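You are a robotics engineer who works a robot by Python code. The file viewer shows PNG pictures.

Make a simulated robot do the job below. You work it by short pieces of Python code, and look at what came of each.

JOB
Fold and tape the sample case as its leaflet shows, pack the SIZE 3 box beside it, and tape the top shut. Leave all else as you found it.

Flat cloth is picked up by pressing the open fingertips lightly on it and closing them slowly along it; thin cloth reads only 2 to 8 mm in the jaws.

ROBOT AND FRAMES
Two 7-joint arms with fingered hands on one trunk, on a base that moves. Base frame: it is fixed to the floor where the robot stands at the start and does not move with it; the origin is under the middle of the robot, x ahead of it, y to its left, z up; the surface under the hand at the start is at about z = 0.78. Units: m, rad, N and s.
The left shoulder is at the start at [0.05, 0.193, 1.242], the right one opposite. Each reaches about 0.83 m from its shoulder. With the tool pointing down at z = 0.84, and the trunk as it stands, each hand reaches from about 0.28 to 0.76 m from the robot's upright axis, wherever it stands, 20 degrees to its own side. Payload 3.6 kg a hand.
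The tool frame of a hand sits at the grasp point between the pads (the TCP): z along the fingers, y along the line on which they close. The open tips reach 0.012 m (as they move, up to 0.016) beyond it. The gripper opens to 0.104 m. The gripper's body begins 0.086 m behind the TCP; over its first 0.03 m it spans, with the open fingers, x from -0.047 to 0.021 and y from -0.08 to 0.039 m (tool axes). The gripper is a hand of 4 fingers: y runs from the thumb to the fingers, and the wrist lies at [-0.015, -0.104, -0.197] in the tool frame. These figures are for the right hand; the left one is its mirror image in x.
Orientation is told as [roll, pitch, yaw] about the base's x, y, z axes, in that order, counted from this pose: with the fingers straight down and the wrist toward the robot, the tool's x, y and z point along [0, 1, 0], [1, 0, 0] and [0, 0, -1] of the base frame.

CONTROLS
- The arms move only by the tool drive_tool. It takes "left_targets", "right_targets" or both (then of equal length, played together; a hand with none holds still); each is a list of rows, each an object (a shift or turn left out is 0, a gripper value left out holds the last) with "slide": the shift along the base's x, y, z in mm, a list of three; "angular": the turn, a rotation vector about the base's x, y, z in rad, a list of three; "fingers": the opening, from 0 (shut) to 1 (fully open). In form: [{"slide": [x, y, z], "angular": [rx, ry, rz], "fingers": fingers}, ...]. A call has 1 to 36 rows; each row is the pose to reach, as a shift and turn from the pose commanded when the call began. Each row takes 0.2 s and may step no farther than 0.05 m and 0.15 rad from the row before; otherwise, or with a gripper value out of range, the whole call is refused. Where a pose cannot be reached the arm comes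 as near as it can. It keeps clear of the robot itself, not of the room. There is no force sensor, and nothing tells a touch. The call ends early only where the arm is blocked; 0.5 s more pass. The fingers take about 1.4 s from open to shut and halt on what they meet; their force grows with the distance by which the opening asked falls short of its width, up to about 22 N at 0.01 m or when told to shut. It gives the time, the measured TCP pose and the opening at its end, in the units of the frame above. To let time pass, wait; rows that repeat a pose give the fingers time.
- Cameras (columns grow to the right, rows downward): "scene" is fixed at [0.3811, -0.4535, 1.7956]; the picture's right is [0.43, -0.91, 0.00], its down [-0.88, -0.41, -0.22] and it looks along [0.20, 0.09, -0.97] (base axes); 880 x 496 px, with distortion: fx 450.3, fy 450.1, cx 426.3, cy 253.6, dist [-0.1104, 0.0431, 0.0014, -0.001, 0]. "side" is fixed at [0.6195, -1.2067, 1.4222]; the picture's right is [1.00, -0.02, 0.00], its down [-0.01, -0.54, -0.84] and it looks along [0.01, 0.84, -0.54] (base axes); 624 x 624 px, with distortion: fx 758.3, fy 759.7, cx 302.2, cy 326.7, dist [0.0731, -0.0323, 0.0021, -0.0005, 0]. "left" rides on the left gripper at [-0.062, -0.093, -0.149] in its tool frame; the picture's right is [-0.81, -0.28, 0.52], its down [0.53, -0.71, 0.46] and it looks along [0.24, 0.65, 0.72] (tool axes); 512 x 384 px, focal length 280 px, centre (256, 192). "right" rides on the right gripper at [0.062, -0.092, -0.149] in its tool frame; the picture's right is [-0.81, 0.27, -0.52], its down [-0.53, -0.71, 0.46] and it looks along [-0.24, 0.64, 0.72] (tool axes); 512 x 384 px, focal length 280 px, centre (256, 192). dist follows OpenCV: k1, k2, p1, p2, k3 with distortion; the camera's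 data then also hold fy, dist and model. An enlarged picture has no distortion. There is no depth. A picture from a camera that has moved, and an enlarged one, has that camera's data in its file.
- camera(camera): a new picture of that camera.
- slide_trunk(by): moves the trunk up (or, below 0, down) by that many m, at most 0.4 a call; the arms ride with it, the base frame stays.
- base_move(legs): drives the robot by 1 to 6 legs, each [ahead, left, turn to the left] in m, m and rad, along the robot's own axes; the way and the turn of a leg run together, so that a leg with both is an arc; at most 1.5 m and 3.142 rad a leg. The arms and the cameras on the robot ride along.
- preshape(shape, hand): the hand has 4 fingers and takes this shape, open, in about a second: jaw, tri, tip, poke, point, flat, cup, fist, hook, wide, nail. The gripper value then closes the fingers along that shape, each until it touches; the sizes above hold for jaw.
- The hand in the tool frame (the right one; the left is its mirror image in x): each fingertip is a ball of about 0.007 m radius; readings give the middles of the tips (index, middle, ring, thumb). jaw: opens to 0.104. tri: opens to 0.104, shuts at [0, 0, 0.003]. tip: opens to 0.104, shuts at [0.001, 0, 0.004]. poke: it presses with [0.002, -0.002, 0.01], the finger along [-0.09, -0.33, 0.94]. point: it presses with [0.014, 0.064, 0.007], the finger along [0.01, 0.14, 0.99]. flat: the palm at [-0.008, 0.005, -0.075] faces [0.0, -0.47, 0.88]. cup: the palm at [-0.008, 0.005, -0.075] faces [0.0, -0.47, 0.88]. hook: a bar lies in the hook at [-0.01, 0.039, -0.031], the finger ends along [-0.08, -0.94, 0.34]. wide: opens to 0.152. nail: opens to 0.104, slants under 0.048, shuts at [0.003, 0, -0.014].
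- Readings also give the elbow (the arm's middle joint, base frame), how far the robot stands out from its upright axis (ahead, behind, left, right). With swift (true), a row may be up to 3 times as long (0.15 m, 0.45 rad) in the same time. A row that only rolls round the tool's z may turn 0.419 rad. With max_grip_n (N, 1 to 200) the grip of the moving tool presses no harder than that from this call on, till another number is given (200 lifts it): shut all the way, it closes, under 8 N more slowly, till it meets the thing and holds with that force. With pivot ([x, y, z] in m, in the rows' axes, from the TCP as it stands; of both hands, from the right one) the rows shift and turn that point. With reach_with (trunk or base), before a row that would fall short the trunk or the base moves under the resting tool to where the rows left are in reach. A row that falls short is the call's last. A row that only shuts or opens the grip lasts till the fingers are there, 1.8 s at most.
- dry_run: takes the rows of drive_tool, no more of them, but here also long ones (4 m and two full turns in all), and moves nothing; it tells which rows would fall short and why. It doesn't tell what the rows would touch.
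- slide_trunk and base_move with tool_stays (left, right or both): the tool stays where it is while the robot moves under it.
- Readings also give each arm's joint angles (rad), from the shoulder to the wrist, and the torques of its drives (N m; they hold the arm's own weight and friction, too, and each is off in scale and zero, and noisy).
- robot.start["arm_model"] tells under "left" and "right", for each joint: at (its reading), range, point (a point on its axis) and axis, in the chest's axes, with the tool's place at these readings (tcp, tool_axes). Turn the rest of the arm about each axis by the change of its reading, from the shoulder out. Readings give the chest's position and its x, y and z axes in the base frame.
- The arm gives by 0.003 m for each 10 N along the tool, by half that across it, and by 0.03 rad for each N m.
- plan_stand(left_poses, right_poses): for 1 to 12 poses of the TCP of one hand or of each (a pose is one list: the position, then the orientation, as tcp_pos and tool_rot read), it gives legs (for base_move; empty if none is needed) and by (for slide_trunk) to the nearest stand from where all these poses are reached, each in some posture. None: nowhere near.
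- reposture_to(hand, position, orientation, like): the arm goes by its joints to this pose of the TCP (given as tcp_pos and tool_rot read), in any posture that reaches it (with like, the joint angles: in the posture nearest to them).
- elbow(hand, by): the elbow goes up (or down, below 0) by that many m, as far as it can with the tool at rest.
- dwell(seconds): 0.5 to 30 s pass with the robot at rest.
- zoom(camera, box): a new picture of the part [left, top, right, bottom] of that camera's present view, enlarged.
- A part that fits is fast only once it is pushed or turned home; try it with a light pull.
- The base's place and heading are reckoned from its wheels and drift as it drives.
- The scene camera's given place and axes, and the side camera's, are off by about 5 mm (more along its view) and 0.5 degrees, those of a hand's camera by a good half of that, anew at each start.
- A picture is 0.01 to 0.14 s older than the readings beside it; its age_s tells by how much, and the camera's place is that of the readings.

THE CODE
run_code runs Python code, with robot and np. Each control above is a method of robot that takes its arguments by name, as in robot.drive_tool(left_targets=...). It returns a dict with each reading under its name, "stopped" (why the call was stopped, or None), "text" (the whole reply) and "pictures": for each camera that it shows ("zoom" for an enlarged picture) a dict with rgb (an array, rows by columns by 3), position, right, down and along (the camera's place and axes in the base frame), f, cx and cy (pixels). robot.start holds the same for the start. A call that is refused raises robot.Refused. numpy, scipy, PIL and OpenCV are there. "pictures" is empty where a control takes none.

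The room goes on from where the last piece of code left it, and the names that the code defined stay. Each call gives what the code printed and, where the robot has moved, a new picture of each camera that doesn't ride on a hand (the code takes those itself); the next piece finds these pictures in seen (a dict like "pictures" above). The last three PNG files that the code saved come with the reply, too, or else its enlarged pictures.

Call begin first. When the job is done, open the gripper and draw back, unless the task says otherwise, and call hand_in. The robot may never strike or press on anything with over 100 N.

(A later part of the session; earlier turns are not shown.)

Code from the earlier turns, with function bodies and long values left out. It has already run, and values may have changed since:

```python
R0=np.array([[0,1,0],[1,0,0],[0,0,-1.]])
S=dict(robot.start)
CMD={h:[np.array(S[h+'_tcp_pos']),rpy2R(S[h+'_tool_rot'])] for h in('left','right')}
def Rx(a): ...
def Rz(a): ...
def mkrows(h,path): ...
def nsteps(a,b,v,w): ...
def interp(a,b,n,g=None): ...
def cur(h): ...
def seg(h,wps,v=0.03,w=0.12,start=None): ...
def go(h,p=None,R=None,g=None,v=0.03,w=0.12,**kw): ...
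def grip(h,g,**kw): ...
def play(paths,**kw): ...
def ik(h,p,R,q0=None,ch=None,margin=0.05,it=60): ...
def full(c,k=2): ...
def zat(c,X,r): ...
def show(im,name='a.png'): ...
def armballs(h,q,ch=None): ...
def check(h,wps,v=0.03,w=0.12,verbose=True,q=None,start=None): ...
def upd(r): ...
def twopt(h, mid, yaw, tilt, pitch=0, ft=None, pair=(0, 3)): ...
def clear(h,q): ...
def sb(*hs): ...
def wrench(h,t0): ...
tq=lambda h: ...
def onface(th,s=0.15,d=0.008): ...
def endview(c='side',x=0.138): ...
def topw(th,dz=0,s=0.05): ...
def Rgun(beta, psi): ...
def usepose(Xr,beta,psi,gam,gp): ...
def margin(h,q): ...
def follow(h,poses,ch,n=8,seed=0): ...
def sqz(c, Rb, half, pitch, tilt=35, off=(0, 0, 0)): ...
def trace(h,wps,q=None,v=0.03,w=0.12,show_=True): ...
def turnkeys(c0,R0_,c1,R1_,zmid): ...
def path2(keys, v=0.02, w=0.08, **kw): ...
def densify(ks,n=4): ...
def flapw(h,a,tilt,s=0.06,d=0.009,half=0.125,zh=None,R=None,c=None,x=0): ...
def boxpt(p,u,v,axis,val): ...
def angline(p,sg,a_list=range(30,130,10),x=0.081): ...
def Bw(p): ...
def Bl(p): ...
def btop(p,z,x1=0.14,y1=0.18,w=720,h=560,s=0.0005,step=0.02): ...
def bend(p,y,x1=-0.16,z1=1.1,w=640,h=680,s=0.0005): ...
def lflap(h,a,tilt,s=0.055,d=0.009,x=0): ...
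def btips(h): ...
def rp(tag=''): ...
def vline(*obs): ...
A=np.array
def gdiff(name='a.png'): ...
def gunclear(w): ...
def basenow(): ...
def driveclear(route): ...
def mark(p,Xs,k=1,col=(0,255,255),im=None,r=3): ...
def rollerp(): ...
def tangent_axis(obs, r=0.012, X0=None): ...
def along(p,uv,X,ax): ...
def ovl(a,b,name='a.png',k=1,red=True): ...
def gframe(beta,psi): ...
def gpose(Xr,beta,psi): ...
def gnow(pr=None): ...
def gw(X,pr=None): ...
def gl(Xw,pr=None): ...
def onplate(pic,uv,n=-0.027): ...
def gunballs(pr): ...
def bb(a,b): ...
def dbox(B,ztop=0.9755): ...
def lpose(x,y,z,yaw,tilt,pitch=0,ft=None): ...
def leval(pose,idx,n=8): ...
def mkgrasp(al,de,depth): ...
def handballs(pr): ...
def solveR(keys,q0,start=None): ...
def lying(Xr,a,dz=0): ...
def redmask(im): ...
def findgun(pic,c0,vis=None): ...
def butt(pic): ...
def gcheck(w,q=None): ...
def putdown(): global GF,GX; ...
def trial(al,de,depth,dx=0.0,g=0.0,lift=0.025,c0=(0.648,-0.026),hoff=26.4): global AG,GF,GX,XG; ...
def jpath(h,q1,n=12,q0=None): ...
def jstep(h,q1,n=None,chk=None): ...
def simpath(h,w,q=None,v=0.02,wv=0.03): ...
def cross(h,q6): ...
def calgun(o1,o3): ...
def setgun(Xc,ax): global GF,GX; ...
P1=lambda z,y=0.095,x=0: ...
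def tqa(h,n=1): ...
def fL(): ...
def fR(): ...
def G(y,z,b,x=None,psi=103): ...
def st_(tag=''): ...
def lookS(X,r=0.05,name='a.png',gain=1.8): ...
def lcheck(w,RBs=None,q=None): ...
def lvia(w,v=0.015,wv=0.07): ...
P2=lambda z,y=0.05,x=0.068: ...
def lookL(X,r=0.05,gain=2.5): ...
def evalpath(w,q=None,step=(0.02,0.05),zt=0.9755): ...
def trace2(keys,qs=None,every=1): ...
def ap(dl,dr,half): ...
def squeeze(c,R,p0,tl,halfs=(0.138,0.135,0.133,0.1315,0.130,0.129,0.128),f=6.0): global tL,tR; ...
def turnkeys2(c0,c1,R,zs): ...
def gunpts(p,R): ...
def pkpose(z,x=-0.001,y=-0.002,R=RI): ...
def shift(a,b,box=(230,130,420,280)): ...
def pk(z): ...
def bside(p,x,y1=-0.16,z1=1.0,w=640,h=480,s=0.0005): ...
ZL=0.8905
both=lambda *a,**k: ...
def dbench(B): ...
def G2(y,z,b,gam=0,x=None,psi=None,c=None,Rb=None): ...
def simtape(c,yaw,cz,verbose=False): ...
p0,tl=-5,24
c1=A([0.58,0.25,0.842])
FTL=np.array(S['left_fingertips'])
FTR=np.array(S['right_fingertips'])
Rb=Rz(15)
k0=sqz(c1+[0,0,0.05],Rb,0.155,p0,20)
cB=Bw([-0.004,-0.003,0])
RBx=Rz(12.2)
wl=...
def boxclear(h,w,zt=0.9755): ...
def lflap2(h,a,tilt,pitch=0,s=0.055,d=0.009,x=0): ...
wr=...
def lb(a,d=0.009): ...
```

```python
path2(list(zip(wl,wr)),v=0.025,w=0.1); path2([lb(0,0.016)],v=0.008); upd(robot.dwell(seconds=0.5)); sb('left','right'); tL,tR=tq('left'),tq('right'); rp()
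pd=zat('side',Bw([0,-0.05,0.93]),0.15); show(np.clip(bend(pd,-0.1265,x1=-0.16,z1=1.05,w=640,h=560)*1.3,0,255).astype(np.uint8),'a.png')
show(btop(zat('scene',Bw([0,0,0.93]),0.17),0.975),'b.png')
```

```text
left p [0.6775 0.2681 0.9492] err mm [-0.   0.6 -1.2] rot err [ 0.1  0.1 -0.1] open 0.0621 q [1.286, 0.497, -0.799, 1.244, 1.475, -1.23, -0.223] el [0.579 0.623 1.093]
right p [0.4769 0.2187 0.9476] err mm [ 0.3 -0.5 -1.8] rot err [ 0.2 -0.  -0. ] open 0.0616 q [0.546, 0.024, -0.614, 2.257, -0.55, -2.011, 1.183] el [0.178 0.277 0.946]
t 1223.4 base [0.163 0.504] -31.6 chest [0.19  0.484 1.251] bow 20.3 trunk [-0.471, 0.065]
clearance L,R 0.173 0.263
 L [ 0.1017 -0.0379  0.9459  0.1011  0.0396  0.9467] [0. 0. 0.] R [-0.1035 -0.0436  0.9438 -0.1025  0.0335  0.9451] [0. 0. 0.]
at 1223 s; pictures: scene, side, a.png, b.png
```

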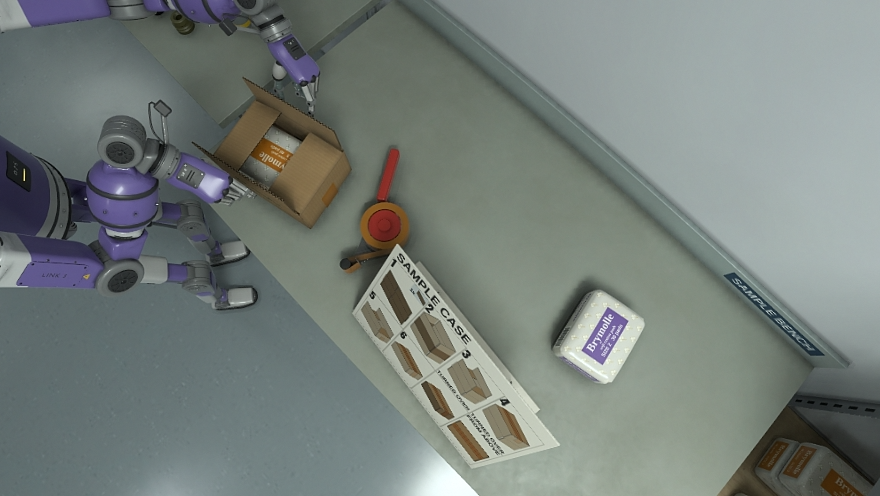

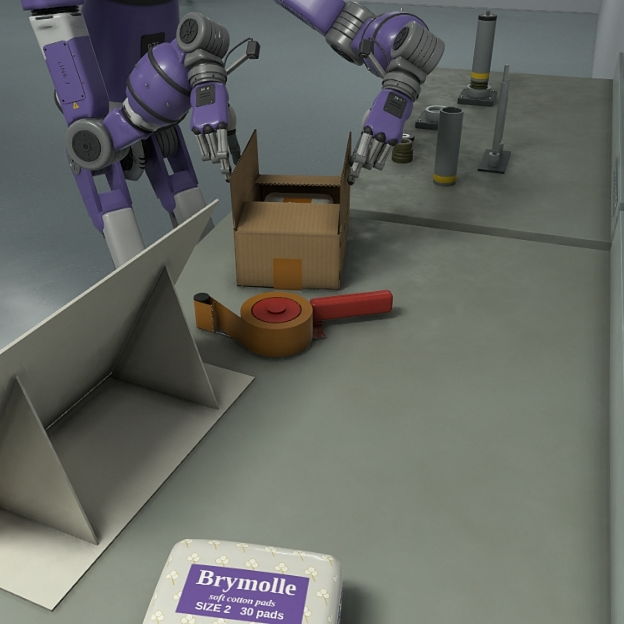

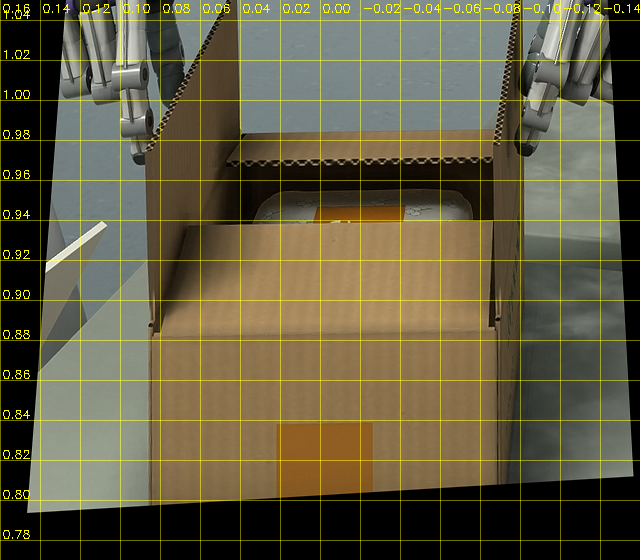

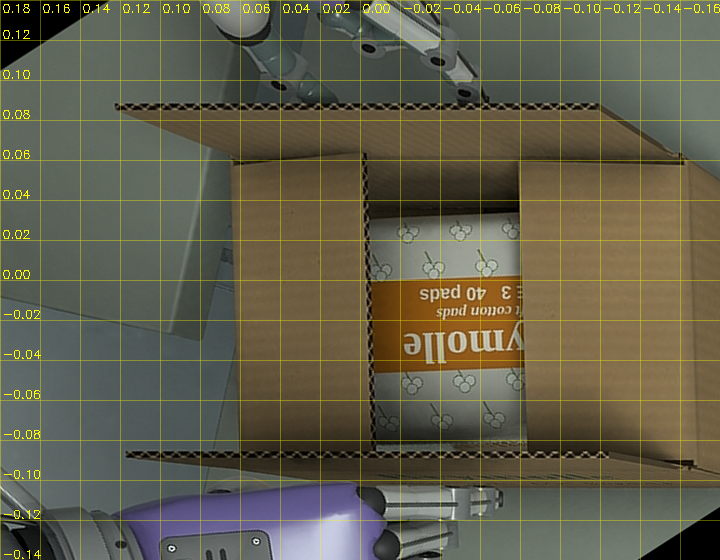

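```python
def endv(): return np.clip(bend(zat('side',Bw([0,-0.05,0.93]),0.13),-0.1265,x1=-0.11,z1=1.0,w=440,h=300)*1.3,0,255).astype(np.uint8)
ims=[]
for a in (4,9,14,19,24,29):
    path2([lb(a)],v=0.004); print(a,btips('left')[[0,3],0],fL(),btips('right')[[0,3],0],fR()); ims.append(endv())
    if (fL()[0]-fR()[0])/2>10: break
while len(ims)<6: ims.append(ims[-1]*0)
show(np.vstack([np.hstack(ims[:3]),np.hstack(ims[3:])]),'a.png')
```

```text
4 [0.0926 0.0917] [ 3.  -0.2  1.1] [-0.0941 -0.0942] [-1.5 -0.2  0. ]
9 [0.0918 0.0908] [ 6.8 -0.   1.6] [-0.0895 -0.0908] [-5.4 -0.5 -0.8]
14 [0.0852 0.0851] [ 9.1 -2.1 -0.6] [-0.0858 -0.0873] [-9.8  1.  -0.2]
19 [0.0834 0.0824] [11.5 -3.9  1.1] [-0.0812 -0.0834] [-11.1   1.7   0.8]
at 1227 s; pictures: scene, side, a.png
```

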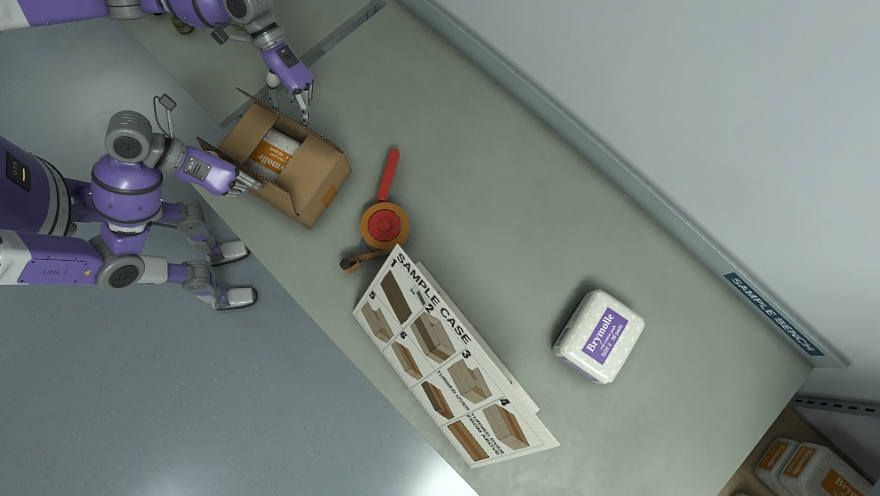

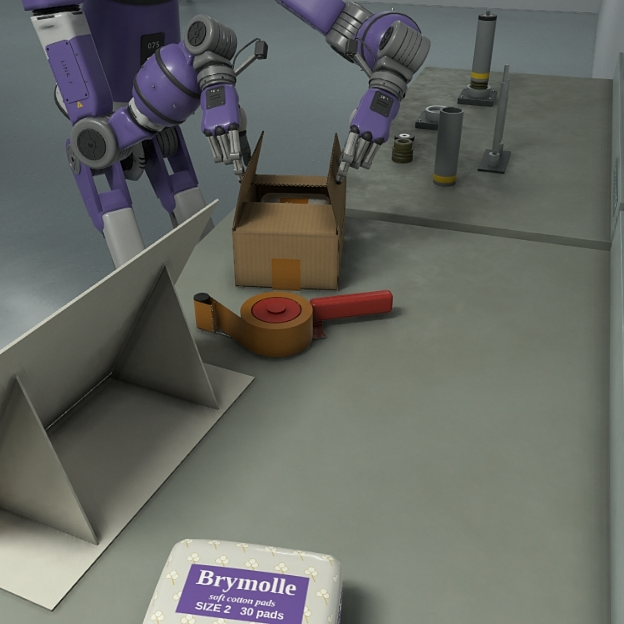

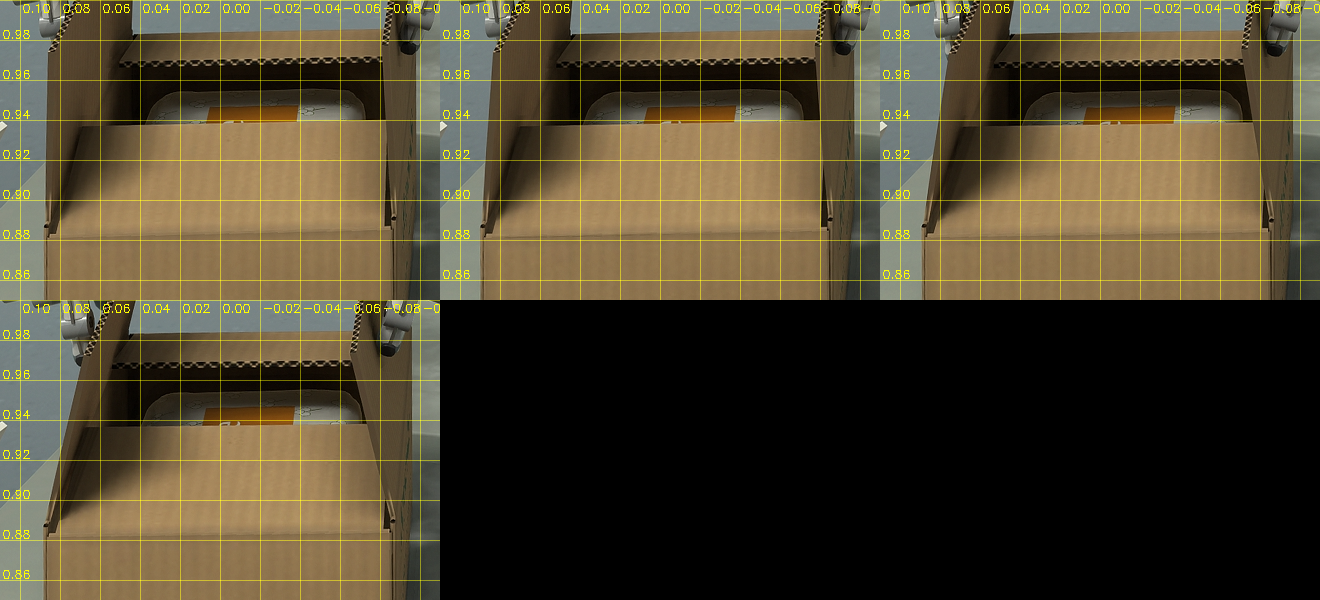

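```python
ims=[]
for a in (23,27,31,35,40,46):
    path2([lb(a)],v=0.004); print(a,btips('left')[[0,3],0],fL(),btips('right')[[0,3],0],fR()); ims.append(endv())
    if (fL()[0]-fR()[0])/2>16: break
while len(ims)<6: ims.append(ims[-1]*0)
show(np.vstack([np.hstack(ims[:3]),np.hstack(ims[3:])]),'a.png')
```

```text
23 [0.0816 0.0813] [15.7 -4.7  1.9] [-0.081  -0.0842] [-17.    2.4   3.3]
at 1228 s; pictures: scene, side, a.png
```

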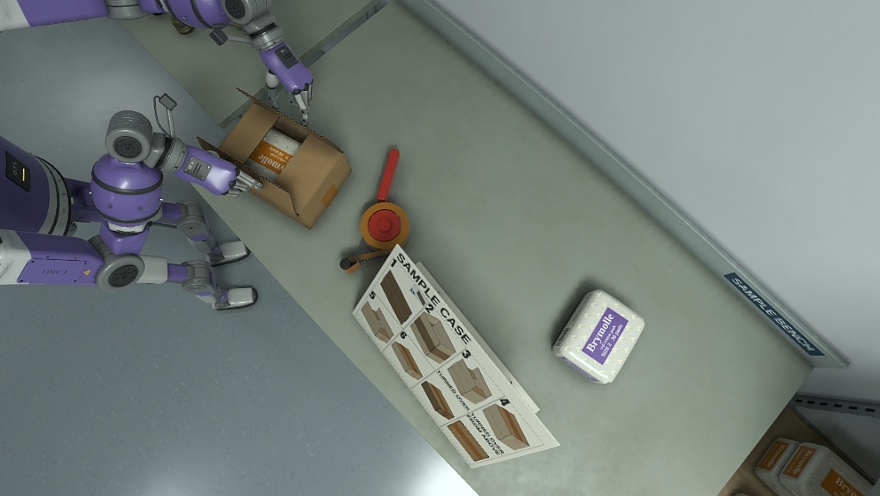

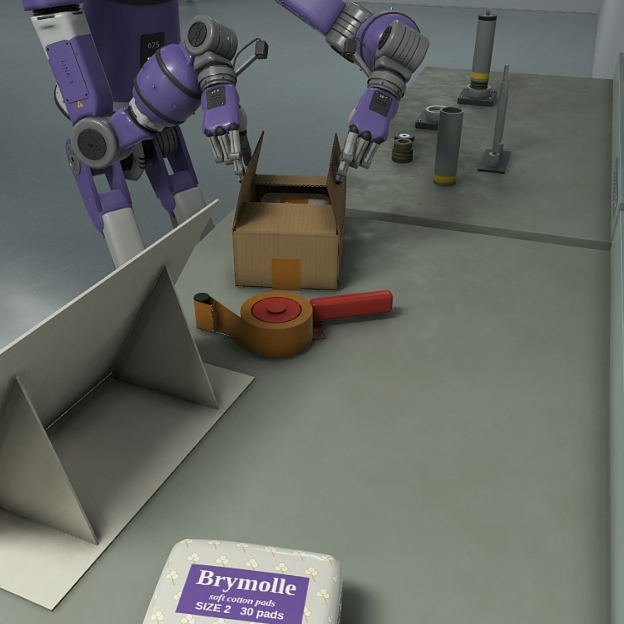

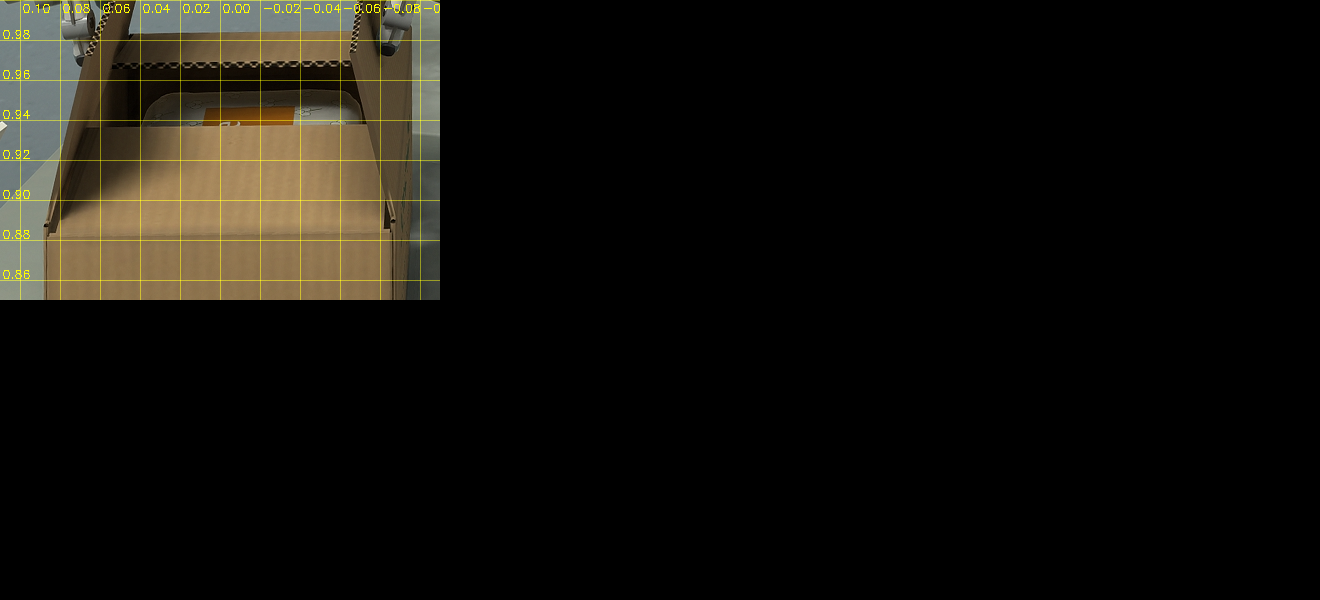

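```python
path2([lb(14),lb(6),lb(0,0.02)],v=0.005); upd(robot.dwell(seconds=1)); rp(); show(endv(),'a.png'); show(btop(zat('scene',Bw([0,0,0.93]),0.17),0.975),'b.png'); sb('left','right')
```

```text
L [ 0.1063 -0.0382  0.9476  0.1054  0.039   0.9491] [-0.0668 -0.2134  0.1   ] R [-0.1082 -0.0439  0.9451 -0.1077  0.0332  0.9432] [-0.2082 -0.216  -0.1   ]
left p [0.6816 0.2695 0.9513] err mm [0.1 1.  0.9] rot err [ 0.1  0.2 -0. ] open 0.0632 q [1.3, 0.501, -0.817, 1.223, 1.494, -1.223, -0.237] el [0.583 0.624 1.095]
right p [0.4721 0.2173 0.9475] err mm [-0.7 -1.  -1.9] rot err [ 0.1 -0.4  0.2] open 0.0614 q [0.524, 0.03, -0.609, 2.276, -0.555, -1.995, 1.175] el [0.177 0.277 0.941]
t 1230.8 base [0.163 0.504] -31.6 chest [0.188 0.484 1.253] bow 20.2 trunk [-0.471, 0.065]
clearance L,R 0.177 0.264
at 1231 s; pictures: scene, side, a.png, b.png
```

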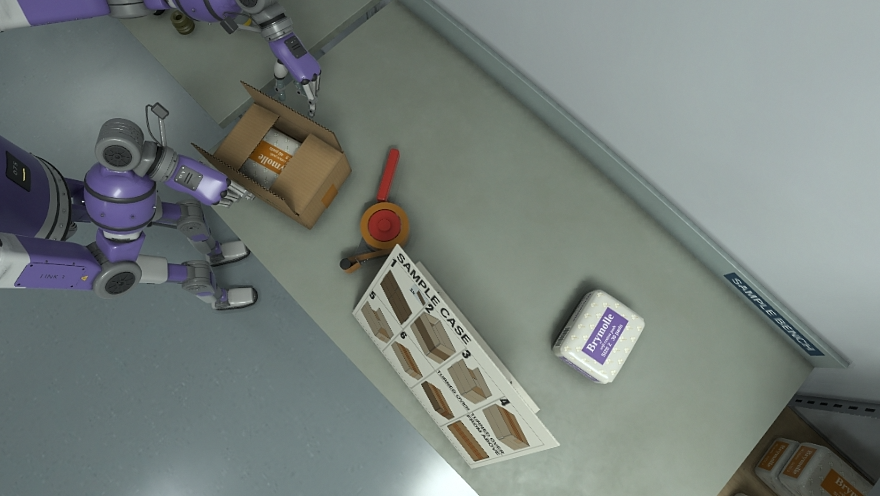

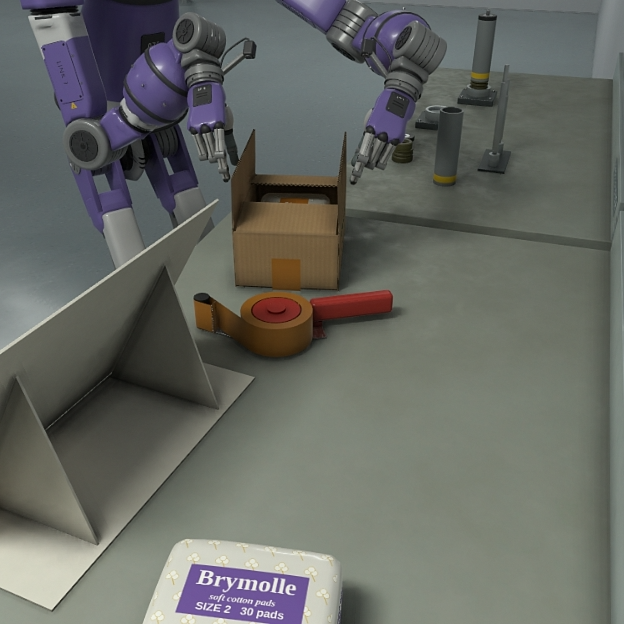

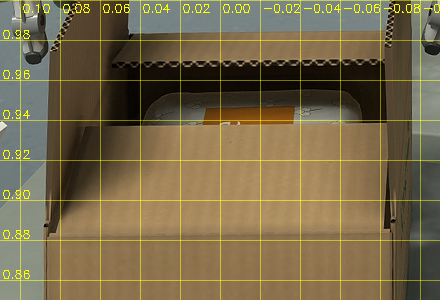

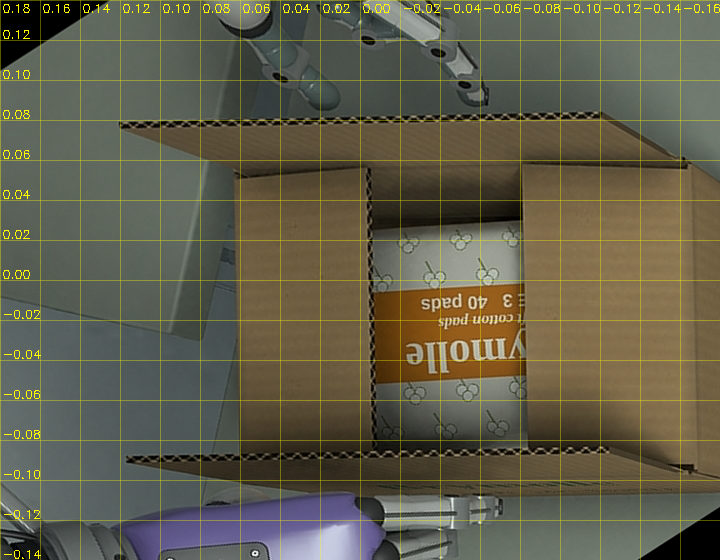

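```python
cB=Bw([-0.0035,-0.001,0]); RBx=Rz(13.3)
FT6=FTR.copy()
FTW=FTR.copy(); FTW[0]=[0.006,0.059,0.003]; FTW[3]=[0,-0.06,0.002]
def hold(z,x=-0.02,tilt=5,pitch=0,y=0):
    R=RBx@Rz(-90); p,Rt=twopt('right',[-y,x,z],0,tilt,pitch,ft=FTW); return cB+R@p,R@Rt
wr=[lflap2('right',0,10,0,0.10,0.02),hold(1.0,-0.07,6),hold(1.0),hold(0.93),hold(0.883)]
boxclear('right',wr)
qR=trace('right',wr,show_=False); BR=armballs('right',qR)
for tilt,xo in ((25,0),(35,0),(45,0),(35,0.03),(45,0.03),(35,-0.04)):
    q=A(S['left_joint angles']); out=[]
    for a in (0,20,40,55):
        q,e=ik('left',*lflap2('left',a,tilt,0,0.066,0.009,xo),q); out.append((bb(armballs('left',q),BR),round(e,3)))
    print(tilt,xo,out,q.round(2),clear('left',q))
```

```text
r [ 0.51 -0.31 -0.47  2.29 -0.87 -1.98  0.73] 0.0 box (0.001, 15) leaf 0.268 bench (0.168, 14)
r [ 0.6  -0.37 -0.46  2.11 -0.93 -1.98  0.77] 0.012 box (0.009, 14) leaf 0.273 bench (0.17, 4)
r [ 0.74 -0.37 -0.48  1.9  -0.85 -1.98  0.9 ] 0.016 box (0.007, 14) leaf 0.273 bench (0.167, 4)
r [ 0.64 -0.34 -0.49  1.81 -0.82 -1.87  1.02] 0.005 box (-0.03, 14) leaf 0.277 bench (0.141, 14)
r [ 0.57 -0.31 -0.49  1.74 -0.79 -1.76  1.11] 0.0 box (-0.038, 12) leaf 0.276 bench (0.094, 14)
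25 0 [((0.058, 15, 13), 0.0), ((0.044, 15, 13), 0.0), ((0.028, 13, 13), 0.0), ((0.014, 13, 13), 0.0)] [ 1.19  0.54 -0.87  1.52  1.36 -1.13  0.02] 0.168
35 0 [((0.062, 15, 13), 0.0), ((0.047, 15, 13), 0.0), ((0.039, 13, 13), 0.0), ((0.022, 13, 13), 0.0)] [ 1.18  0.5  -0.81  1.38  1.53 -1.17 -0.07] 0.169
45 0 [((0.065, 15, 13), 0.0), ((0.05, 15, 13), 0.0), ((0.046, 15, 13), 0.0), ((0.036, 13, 13), 0.0)] [ 1.17  0.46 -0.77  1.23  1.69 -1.22 -0.16] 0.172
35 0.03 [((0.076, 15, 13), 0.0), ((0.063, 13, 13), 0.0), ((0.043, 13, 13), 0.0), ((0.027, 13, 13), 0.0)] [ 1.23  0.41 -0.83  1.25  1.52 -1.17 -0.1 ] 0.18
45 0.03 [((0.079, 15, 13), 0.0), ((0.066, 15, 13), 0.0), ((0.054, 15, 12), 0.0), ((0.04, 13, 13), 0.0)] [ 1.23  0.36 -0.78  1.08  1.67 -1.23 -0.2 ] 0.186
35 -0.04 [((0.054, 15, 13), 0.0), ((0.038, 15, 13), 0.0), ((0.034, 15, 13), 0.0), ((0.022, 11, 13), 0.0)] [ 1.1   0.62 -0.78  1.53  1.56 -1.16 -0.05] 0.164
at 1231 s; pictures: none, as the robot has not moved
```

```python
FTW=FTL.copy(); FTW[0]=[-0.006,0.059,0.003]; FTW[3]=[0,-0.06,0.002]
def hold(z,x=0.02,tilt=5,pitch=0,y=0):
    R=RBx@Rz(-90); p,Rt=twopt('left',[-y,x,z],0,-tilt,pitch,ft=FTW); return cB+R@p,R@Rt
wl=[lflap2('left',0,22,0,0.11,0.025),hold(1.005,0.07,12),hold(1.0,0.025),hold(0.93),hold(0.883)]
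boxclear('left',wl)
qL=trace('left',wl,show_=False); BL=armballs('left',qL)
for t0,t1,xo,pt in ((14,24,0.005,0),(14,32,0.005,0),(14,32,0.03,0),(14,28,0.03,0),(14,32,0.03,10),(14,35,0.04,0)):
    q=A(S['right_joint angles']); out=[]
    for a in (0,10,20,30,40,50):
        q,e=ik('right',*lflap2('right',a,t0+(t1-t0)*a/50,pt,0.064,0.009,xo),q,margin=0.01); out.append((*bb(armballs('right',q),BL),round(e,3)))
    print(t0,t1,xo,pt,out[::5]+out[3:4],q.round(2))
qs=A(S['right_joint angles']); BR=armballs('right',qs); q=A(S['left_joint angles'])
for w_ in wl: q,e=ik('left',*w_,q); print(bb(armballs('left',q),BR))
```

```text
l [ 1.37  0.55 -0.82  1.35  1.46 -1.27 -0.1 ] 0.0 box (0.011, 14) leaf 0.177 bench (0.167, 14)
l [ 1.36  0.58 -0.9   1.64  1.23 -1.24  0.16] 0.0 box (0.019, 14) leaf 0.179 bench (0.21, 14)
l [ 1.35  0.56 -0.98  1.84  1.02 -1.28  0.35] 0.0 box (0.016, 14) leaf 0.178 bench (0.211, 14)
l [ 1.23  0.56 -1.03  1.79  0.92 -1.14  0.31] 0.0 box (-0.03, 14) leaf 0.169 bench (0.141, 14)
l [ 1.16  0.54 -1.07  1.71  0.87 -1.04  0.27] 0.0 box (-0.038, 12) leaf 0.167 bench (0.094, 14)
14 24 0.005 0 [(0.037, 13, 13, 0.0), (0.015, 13, 13, 0.0), (0.028, 13, 13, 0.0)] [ 0.52 -0.05 -0.58  2.14 -0.54 -1.75  1.28]
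14 32 0.005 0 [(0.037, 13, 13, 0.0), (0.022, 13, 13, 0.0), (0.034, 13, 13, 0.0)] [ 0.43 -0.01 -0.56  2.2  -0.51 -1.6   1.37]
14 32 0.03 0 [(0.041, 13, 13, 0.0), (0.026, 13, 13, 0.0), (0.037, 13, 13, 0.0)] [ 0.47  0.03 -0.51  2.17 -0.44 -1.58  1.36]
14 28 0.03 0 [(0.041, 13, 13, 0.0), (0.022, 13, 13, 0.0), (0.035, 13, 13, 0.0)] [ 0.51  0.01 -0.52  2.15 -0.45 -1.66  1.32]
14 32 0.03 10 [(0.064, 13, 13, 0.0), (0.043, 15, 12, 0.0), (0.059, 15, 13, 0.0)] [ 0.44 -0.23 -0.26  2.16 -0.39 -1.6   1.09]
14 35 0.04 0 [(0.044, 13, 13, 0.0), (0.034, 13, 13, 0.0), (0.043, 13, 13, 0.0)] [ 0.45  0.05 -0.47  2.18 -0.4  -1.51  1.37]
(0.148, 13, 13)
(0.084, 13, 13)
(0.025, 13, 13)
(0.004, 13, 13)
(0.034, 13, 13)
at 1231 s; pictures: none, as the robot has not moved
```

```python
def rn(a,d=0.009): return lflap2('right',a,14+16*min(a,50)/50,6,0.064-0.01*a/90,d,0.03)
q=trace('right',[rn(0,0.025)]); BR=armballs('right',q); q=A(S['left_joint angles'])
for w_ in wl: q,e=ik('left',*w_,q); print(bb(armballs('left',q),BR))
go('right',*rn(0,0.025),v=0.012,w=0.05); sb('right')
lvia(wl[:2],0.02); grip('left',1.0); upd(robot.dwell(seconds=0.5)); print(S['left_fingertips']); FTW=A(S['left_fingertips'])
lvia([hold(1.0,0.022),hold(0.935)],0.015); upd(robot.dwell(seconds=0.5)); sb('left','right'); print(btips('left'))
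print(bb(armballs('left',S['left_joint angles']),armballs('right',S['right_joint angles'])))
lookS([0,0,0.97],0.17,'a.png',1.3); show(np.clip(full('right')['rgb']*1.3,0,255).astype(np.uint8),'b.png')
```

```text
r [ 0.53 -0.1  -0.36  2.27 -0.5  -1.98  0.93] err 0.0 step 0.14 clear 0.236
(0.155, 13, 13)
(0.09, 13, 13)
(0.032, 13, 13)
(0.031, 13, 13)
(0.061, 13, 13)
right p [0.4713 0.1862 0.9561] err mm [ 0.2 -2.6 -1.3] rot err [ 0.6 -0.  -0. ] open 0.0614 q [0.552, -0.031, -0.387, 2.279, -0.429, -2.011, 1.009] el [0.19  0.28  0.945]
t 1231.9 base [0.163 0.504] -31.6 chest [0.189 0.484 1.252] bow 20.3 trunk [-0.471, 0.065]
clearance L,R 0.175 0.234
[[0.0002, 0.0578, 0.0018], [0.0087, -0.0031, -0.0472], [0.0254, -0.0064, -0.056], [0.001, -0.0585, 0.0006]]
left p [0.5931 0.2488 0.9352] err mm [ 0.4  0.1 -1.1] rot err [ 0.2  0.  -0. ] open 0.0908 q [1.232, 0.555, -1.028, 1.791, 0.948, -1.147, 0.269] el [0.574 0.644 1.081]
right p [0.4717 0.1888 0.9556] err mm [ 0.6 -0.  -1.8] rot err [ 0.2 -0.2  0.1] open 0.0614 q [0.55, -0.03, -0.393, 2.279, -0.431, -2.009, 1.011] el [0.191 0.284 0.942]
t 1243.3 base [0.163 0.504] -31.6 chest [0.189 0.484 1.252] bow 20.2 trunk [-0.471, 0.065]
clearance L,R 0.167 0.236
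[[ 0.0204 -0.0581  0.9338]
 [ 0.0328  0.0032  0.9814]
 [ 0.0501  0.0067  0.9887]
 [ 0.0205  0.0582  0.9341]]
(0.033, 13, 13)
at 1249 s; pictures: scene, side, a.png, b.png
```

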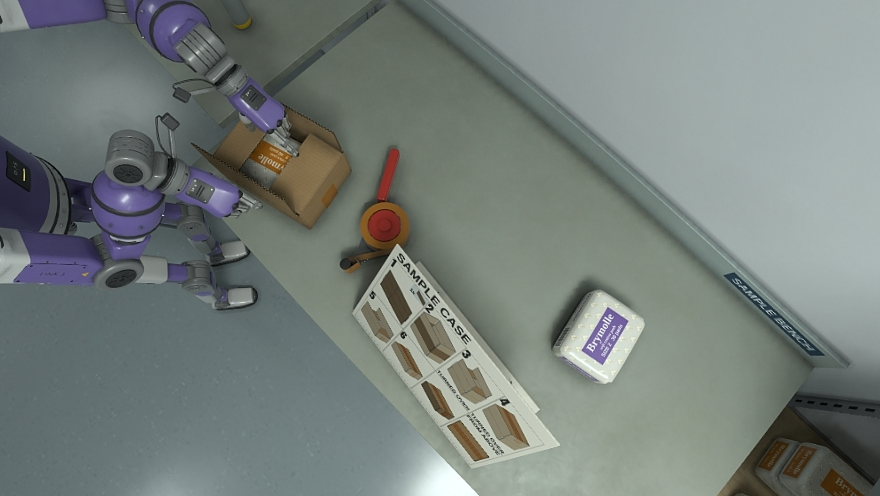

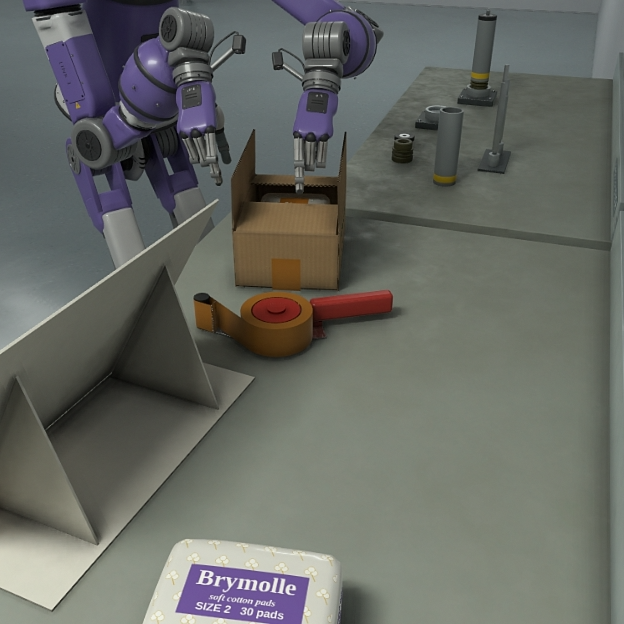

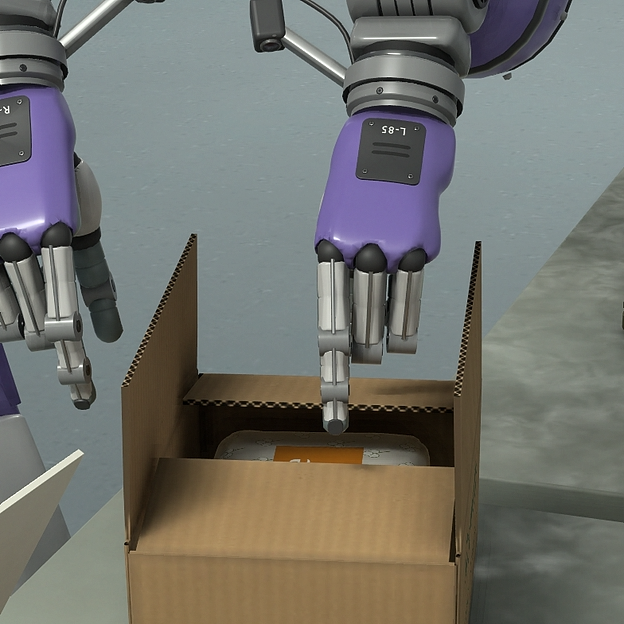

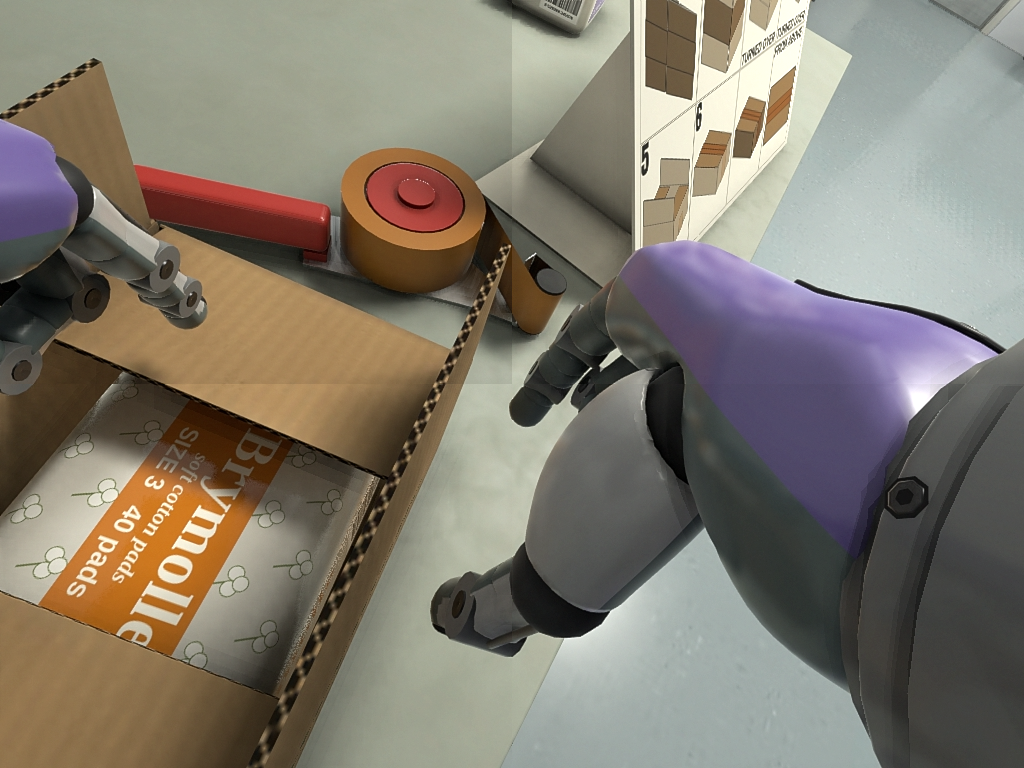

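```python
tL,tR=tq('left'),tq('right')
for z in (0.915,0.90,0.89,0.884,0.882,0.880,0.8785,0.877):
    lvia([hold(z)],0.004); print(z,btips('left')[[0,3]].ravel(),fL())
    if fL()[2]>15: break
zh=z; show(endv(),'a.png'); show(np.clip(full('right')['rgb']*1.3,0,255).astype(np.uint8),'b.png')
```

```text
0.915 [ 0.0204 -0.0585  0.9156  0.0204  0.0578  0.9159] [0.4 0.8 0.9]
0.9 [ 0.0201 -0.0586  0.9003  0.0202  0.0577  0.9006] [ 0.6 -0.   2.1]
0.89 [ 0.0188 -0.0498  0.8878  0.02    0.0566  0.8899] [0.8 0.1 3.7]
0.884 [ 0.0199 -0.0488  0.8828  0.0188  0.0555  0.8856] [1.  0.3 4.8]
0.882 [ 0.0194 -0.052   0.8811  0.0183  0.0543  0.8842] [0.7 0.3 4.4]
0.88 [ 0.0202 -0.0501  0.8764  0.0189  0.0568  0.8811] [0.9 0.5 5.1]
0.8785 [ 0.0196 -0.0507  0.8778  0.018   0.0573  0.8805] [0.8 1.2 6.2]
0.877 [ 0.0197 -0.0495  0.8762  0.018   0.0571  0.8805] [ 1.   1.7 11.2]
at 1268 s; pictures: scene, side, a.png, b.png
```

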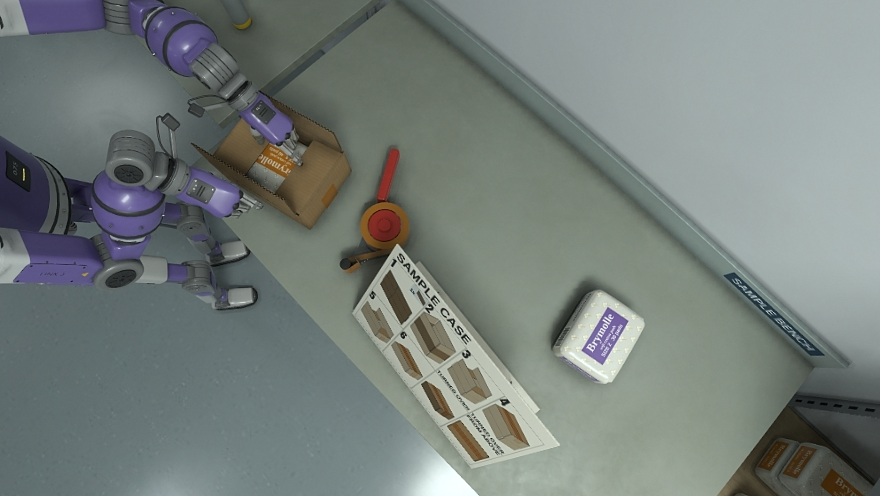

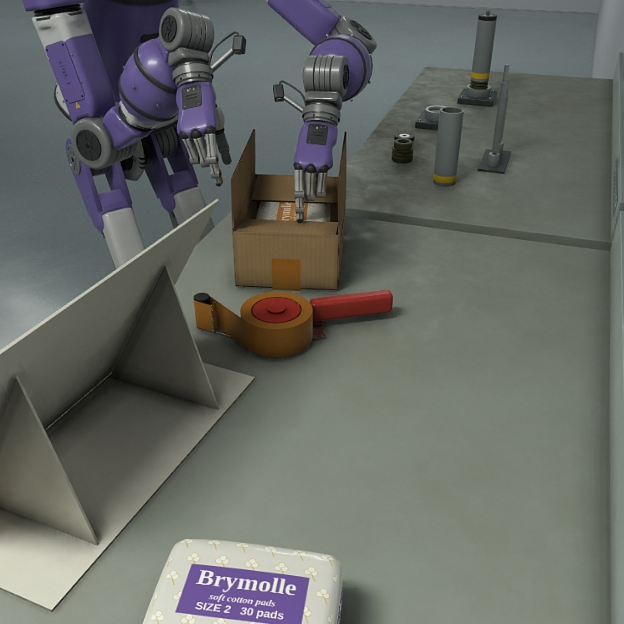

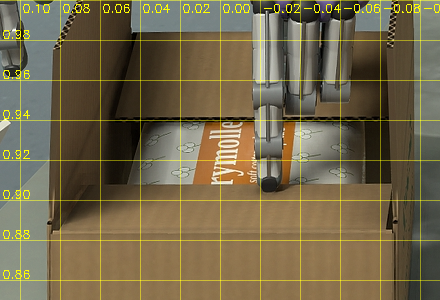

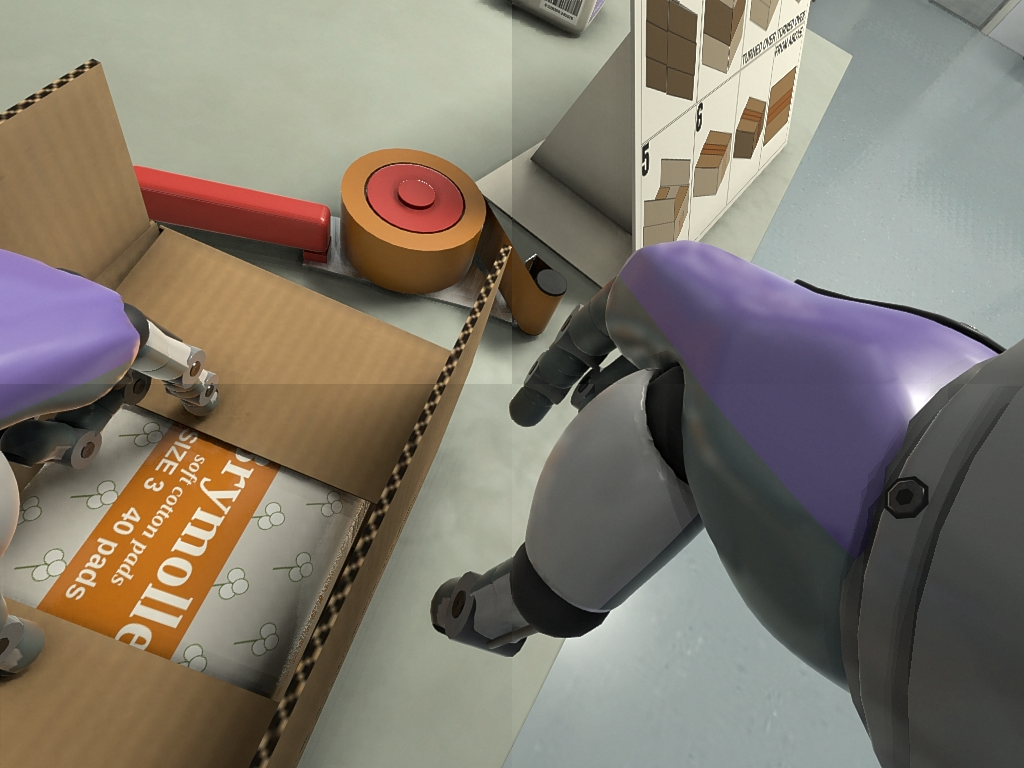

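```python
lvia([hold(0.876)],0.002); print(fL())
ims=[]
def rvia(w,v=0.015,wv=0.07): play({'right':seg('right',w,v,wv),'left':[(CMD['left'][0],CMD['left'][1],None)]})
rvia([rn(0,0.013)],0.005)
for a in (6,14,22,30,38,46):
    rvia([rn(a)],0.004,0.04); print(a,btips('left')[[0,3]].ravel(),fL(),btips('right')[[0,3],0],fR()); ims.append(endv())
    if -fR()[0]>15: break
while len(ims)<6: ims.append(ims[-1]*0)
show(np.vstack([np.hstack(ims[:3]),np.hstack(ims[3:])]),'a.png')
```

```text
[ 1.1  1.7 13.2]
6 [ 0.018  -0.0517  0.8779  0.0151  0.0538  0.88  ] [ 1.7 -0.  12.3] [-0.0908 -0.091 ] [ 0.2 -0.4 -1.4]
14 [ 0.0189 -0.0524  0.8767  0.0151  0.0537  0.88  ] [ 1.8  0.8 12.6] [-0.0826 -0.0829] [-3.6  0.4 -0.2]
22 [ 0.0189 -0.0521  0.8782  0.0149  0.0537  0.8801] [ 1.8  0.3 11.6] [-0.0745 -0.0738] [-5.4  0.2  1.7]
30 [ 0.0194 -0.0519  0.8781  0.0151  0.0539  0.8801] [ 2.8 -0.1 11.3] [-0.0671 -0.0656] [-6.7  0.2  3.2]
38 [ 0.0189 -0.0523  0.8782  0.0149  0.0535  0.88  ] [ 2.3 -0.3 11.3] [-0.0606 -0.0575] [-5.4  0.1  2.9]
46 [ 0.0189 -0.0513  0.8772  0.0149  0.0533  0.8801] [ 2.1 -0.1 12. ] [-0.0529 -0.0518] [-5.9  1.2  5.2]
at 1291 s; pictures: scene, side, a.png
```

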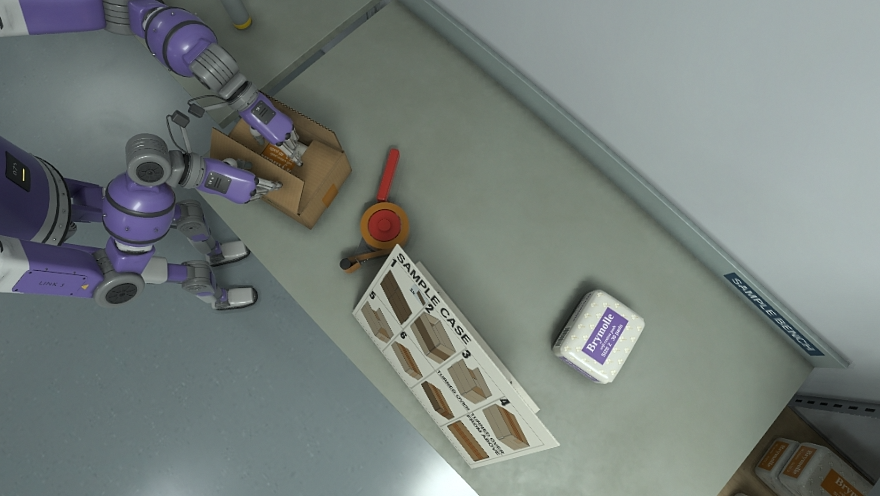

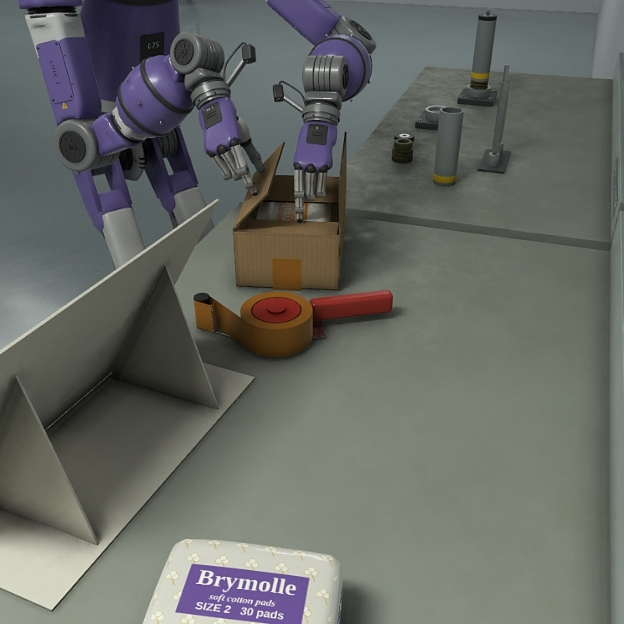

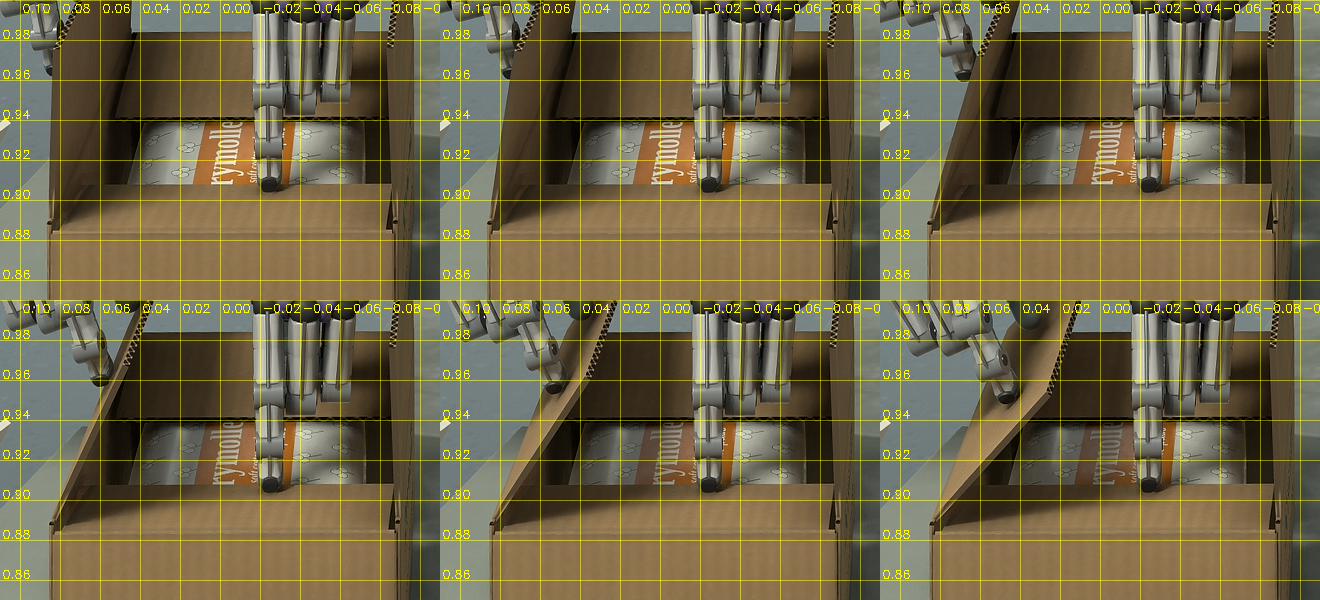

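```python
def pairclear(hm,w):
    ho='right' if hm=='left' else 'left'; Bo=armballs(ho,S[ho+'_joint angles']); q=A(S[hm+'_joint angles']); a=cur(hm)
    for b in w:
        m=(9,); e_=0
        for p,R,_ in interp(a,b,max(5,nsteps(a,b,0.01,0.05))):
            q,e=ik(hm,p,R,q,margin=0.02); e_=max(e,e_); m=min(m,bb(armballs(hm,q),Bo))
        a=b; print(hm[0],q.round(2),round(e_,3),m)
def rn(a,d=0.009): return lflap2('right',a,14+16*min(a,66)/50,6,0.064-0.01*a/90,d,0.03)
pairclear('right',[rn(54),rn(62)])
rvia([rn(54),rn(62)],0.005,0.04); print(fL(),fR(),btips('right')[[0,3]].ravel())
wl=[hold(0.90),hold(0.925,0.024,10,0,0.015),hold(0.96,0.03,16,0,0.03),hold(1.0,0.045,20,0,0.03),hold(1.0,0.10,25,0,0.02)]
pairclear('left',wl); lookS([0,0,1.0],0.15,'a.png',1.3)
```

```text
r [ 0.53  0.08 -0.5   2.16 -0.28 -1.67  1.42] 0.0 (0.041, 13, 13)
r [ 0.5   0.09 -0.49  2.15 -0.29 -1.59  1.46] 0.0 (0.037, 13, 13)
[ 1.5  2.2 12.7] [-4.8  1.   3.3] [-0.0437 -0.0703  0.9236 -0.0418  0.0074  0.9301]
l [ 1.18  0.54 -1.04  1.74  0.91 -1.08  0.23] 0.0 (0.026, 13, 13)
l [ 1.19  0.6  -0.99  1.78  1.06 -1.1   0.21] 0.0 (0.027, 13, 13)
l [ 1.22  0.66 -0.92  1.79  1.23 -1.14  0.18] 0.0 (0.044, 13, 13)
l [ 1.28  0.66 -0.86  1.74  1.37 -1.21  0.15] 0.0 (0.066, 14, 15)
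l [ 1.33  0.61 -0.82  1.43  1.53 -1.26 -0.08] 0.0 (0.098, 14, 15)
at 1296 s; pictures: scene, side, a.png
```

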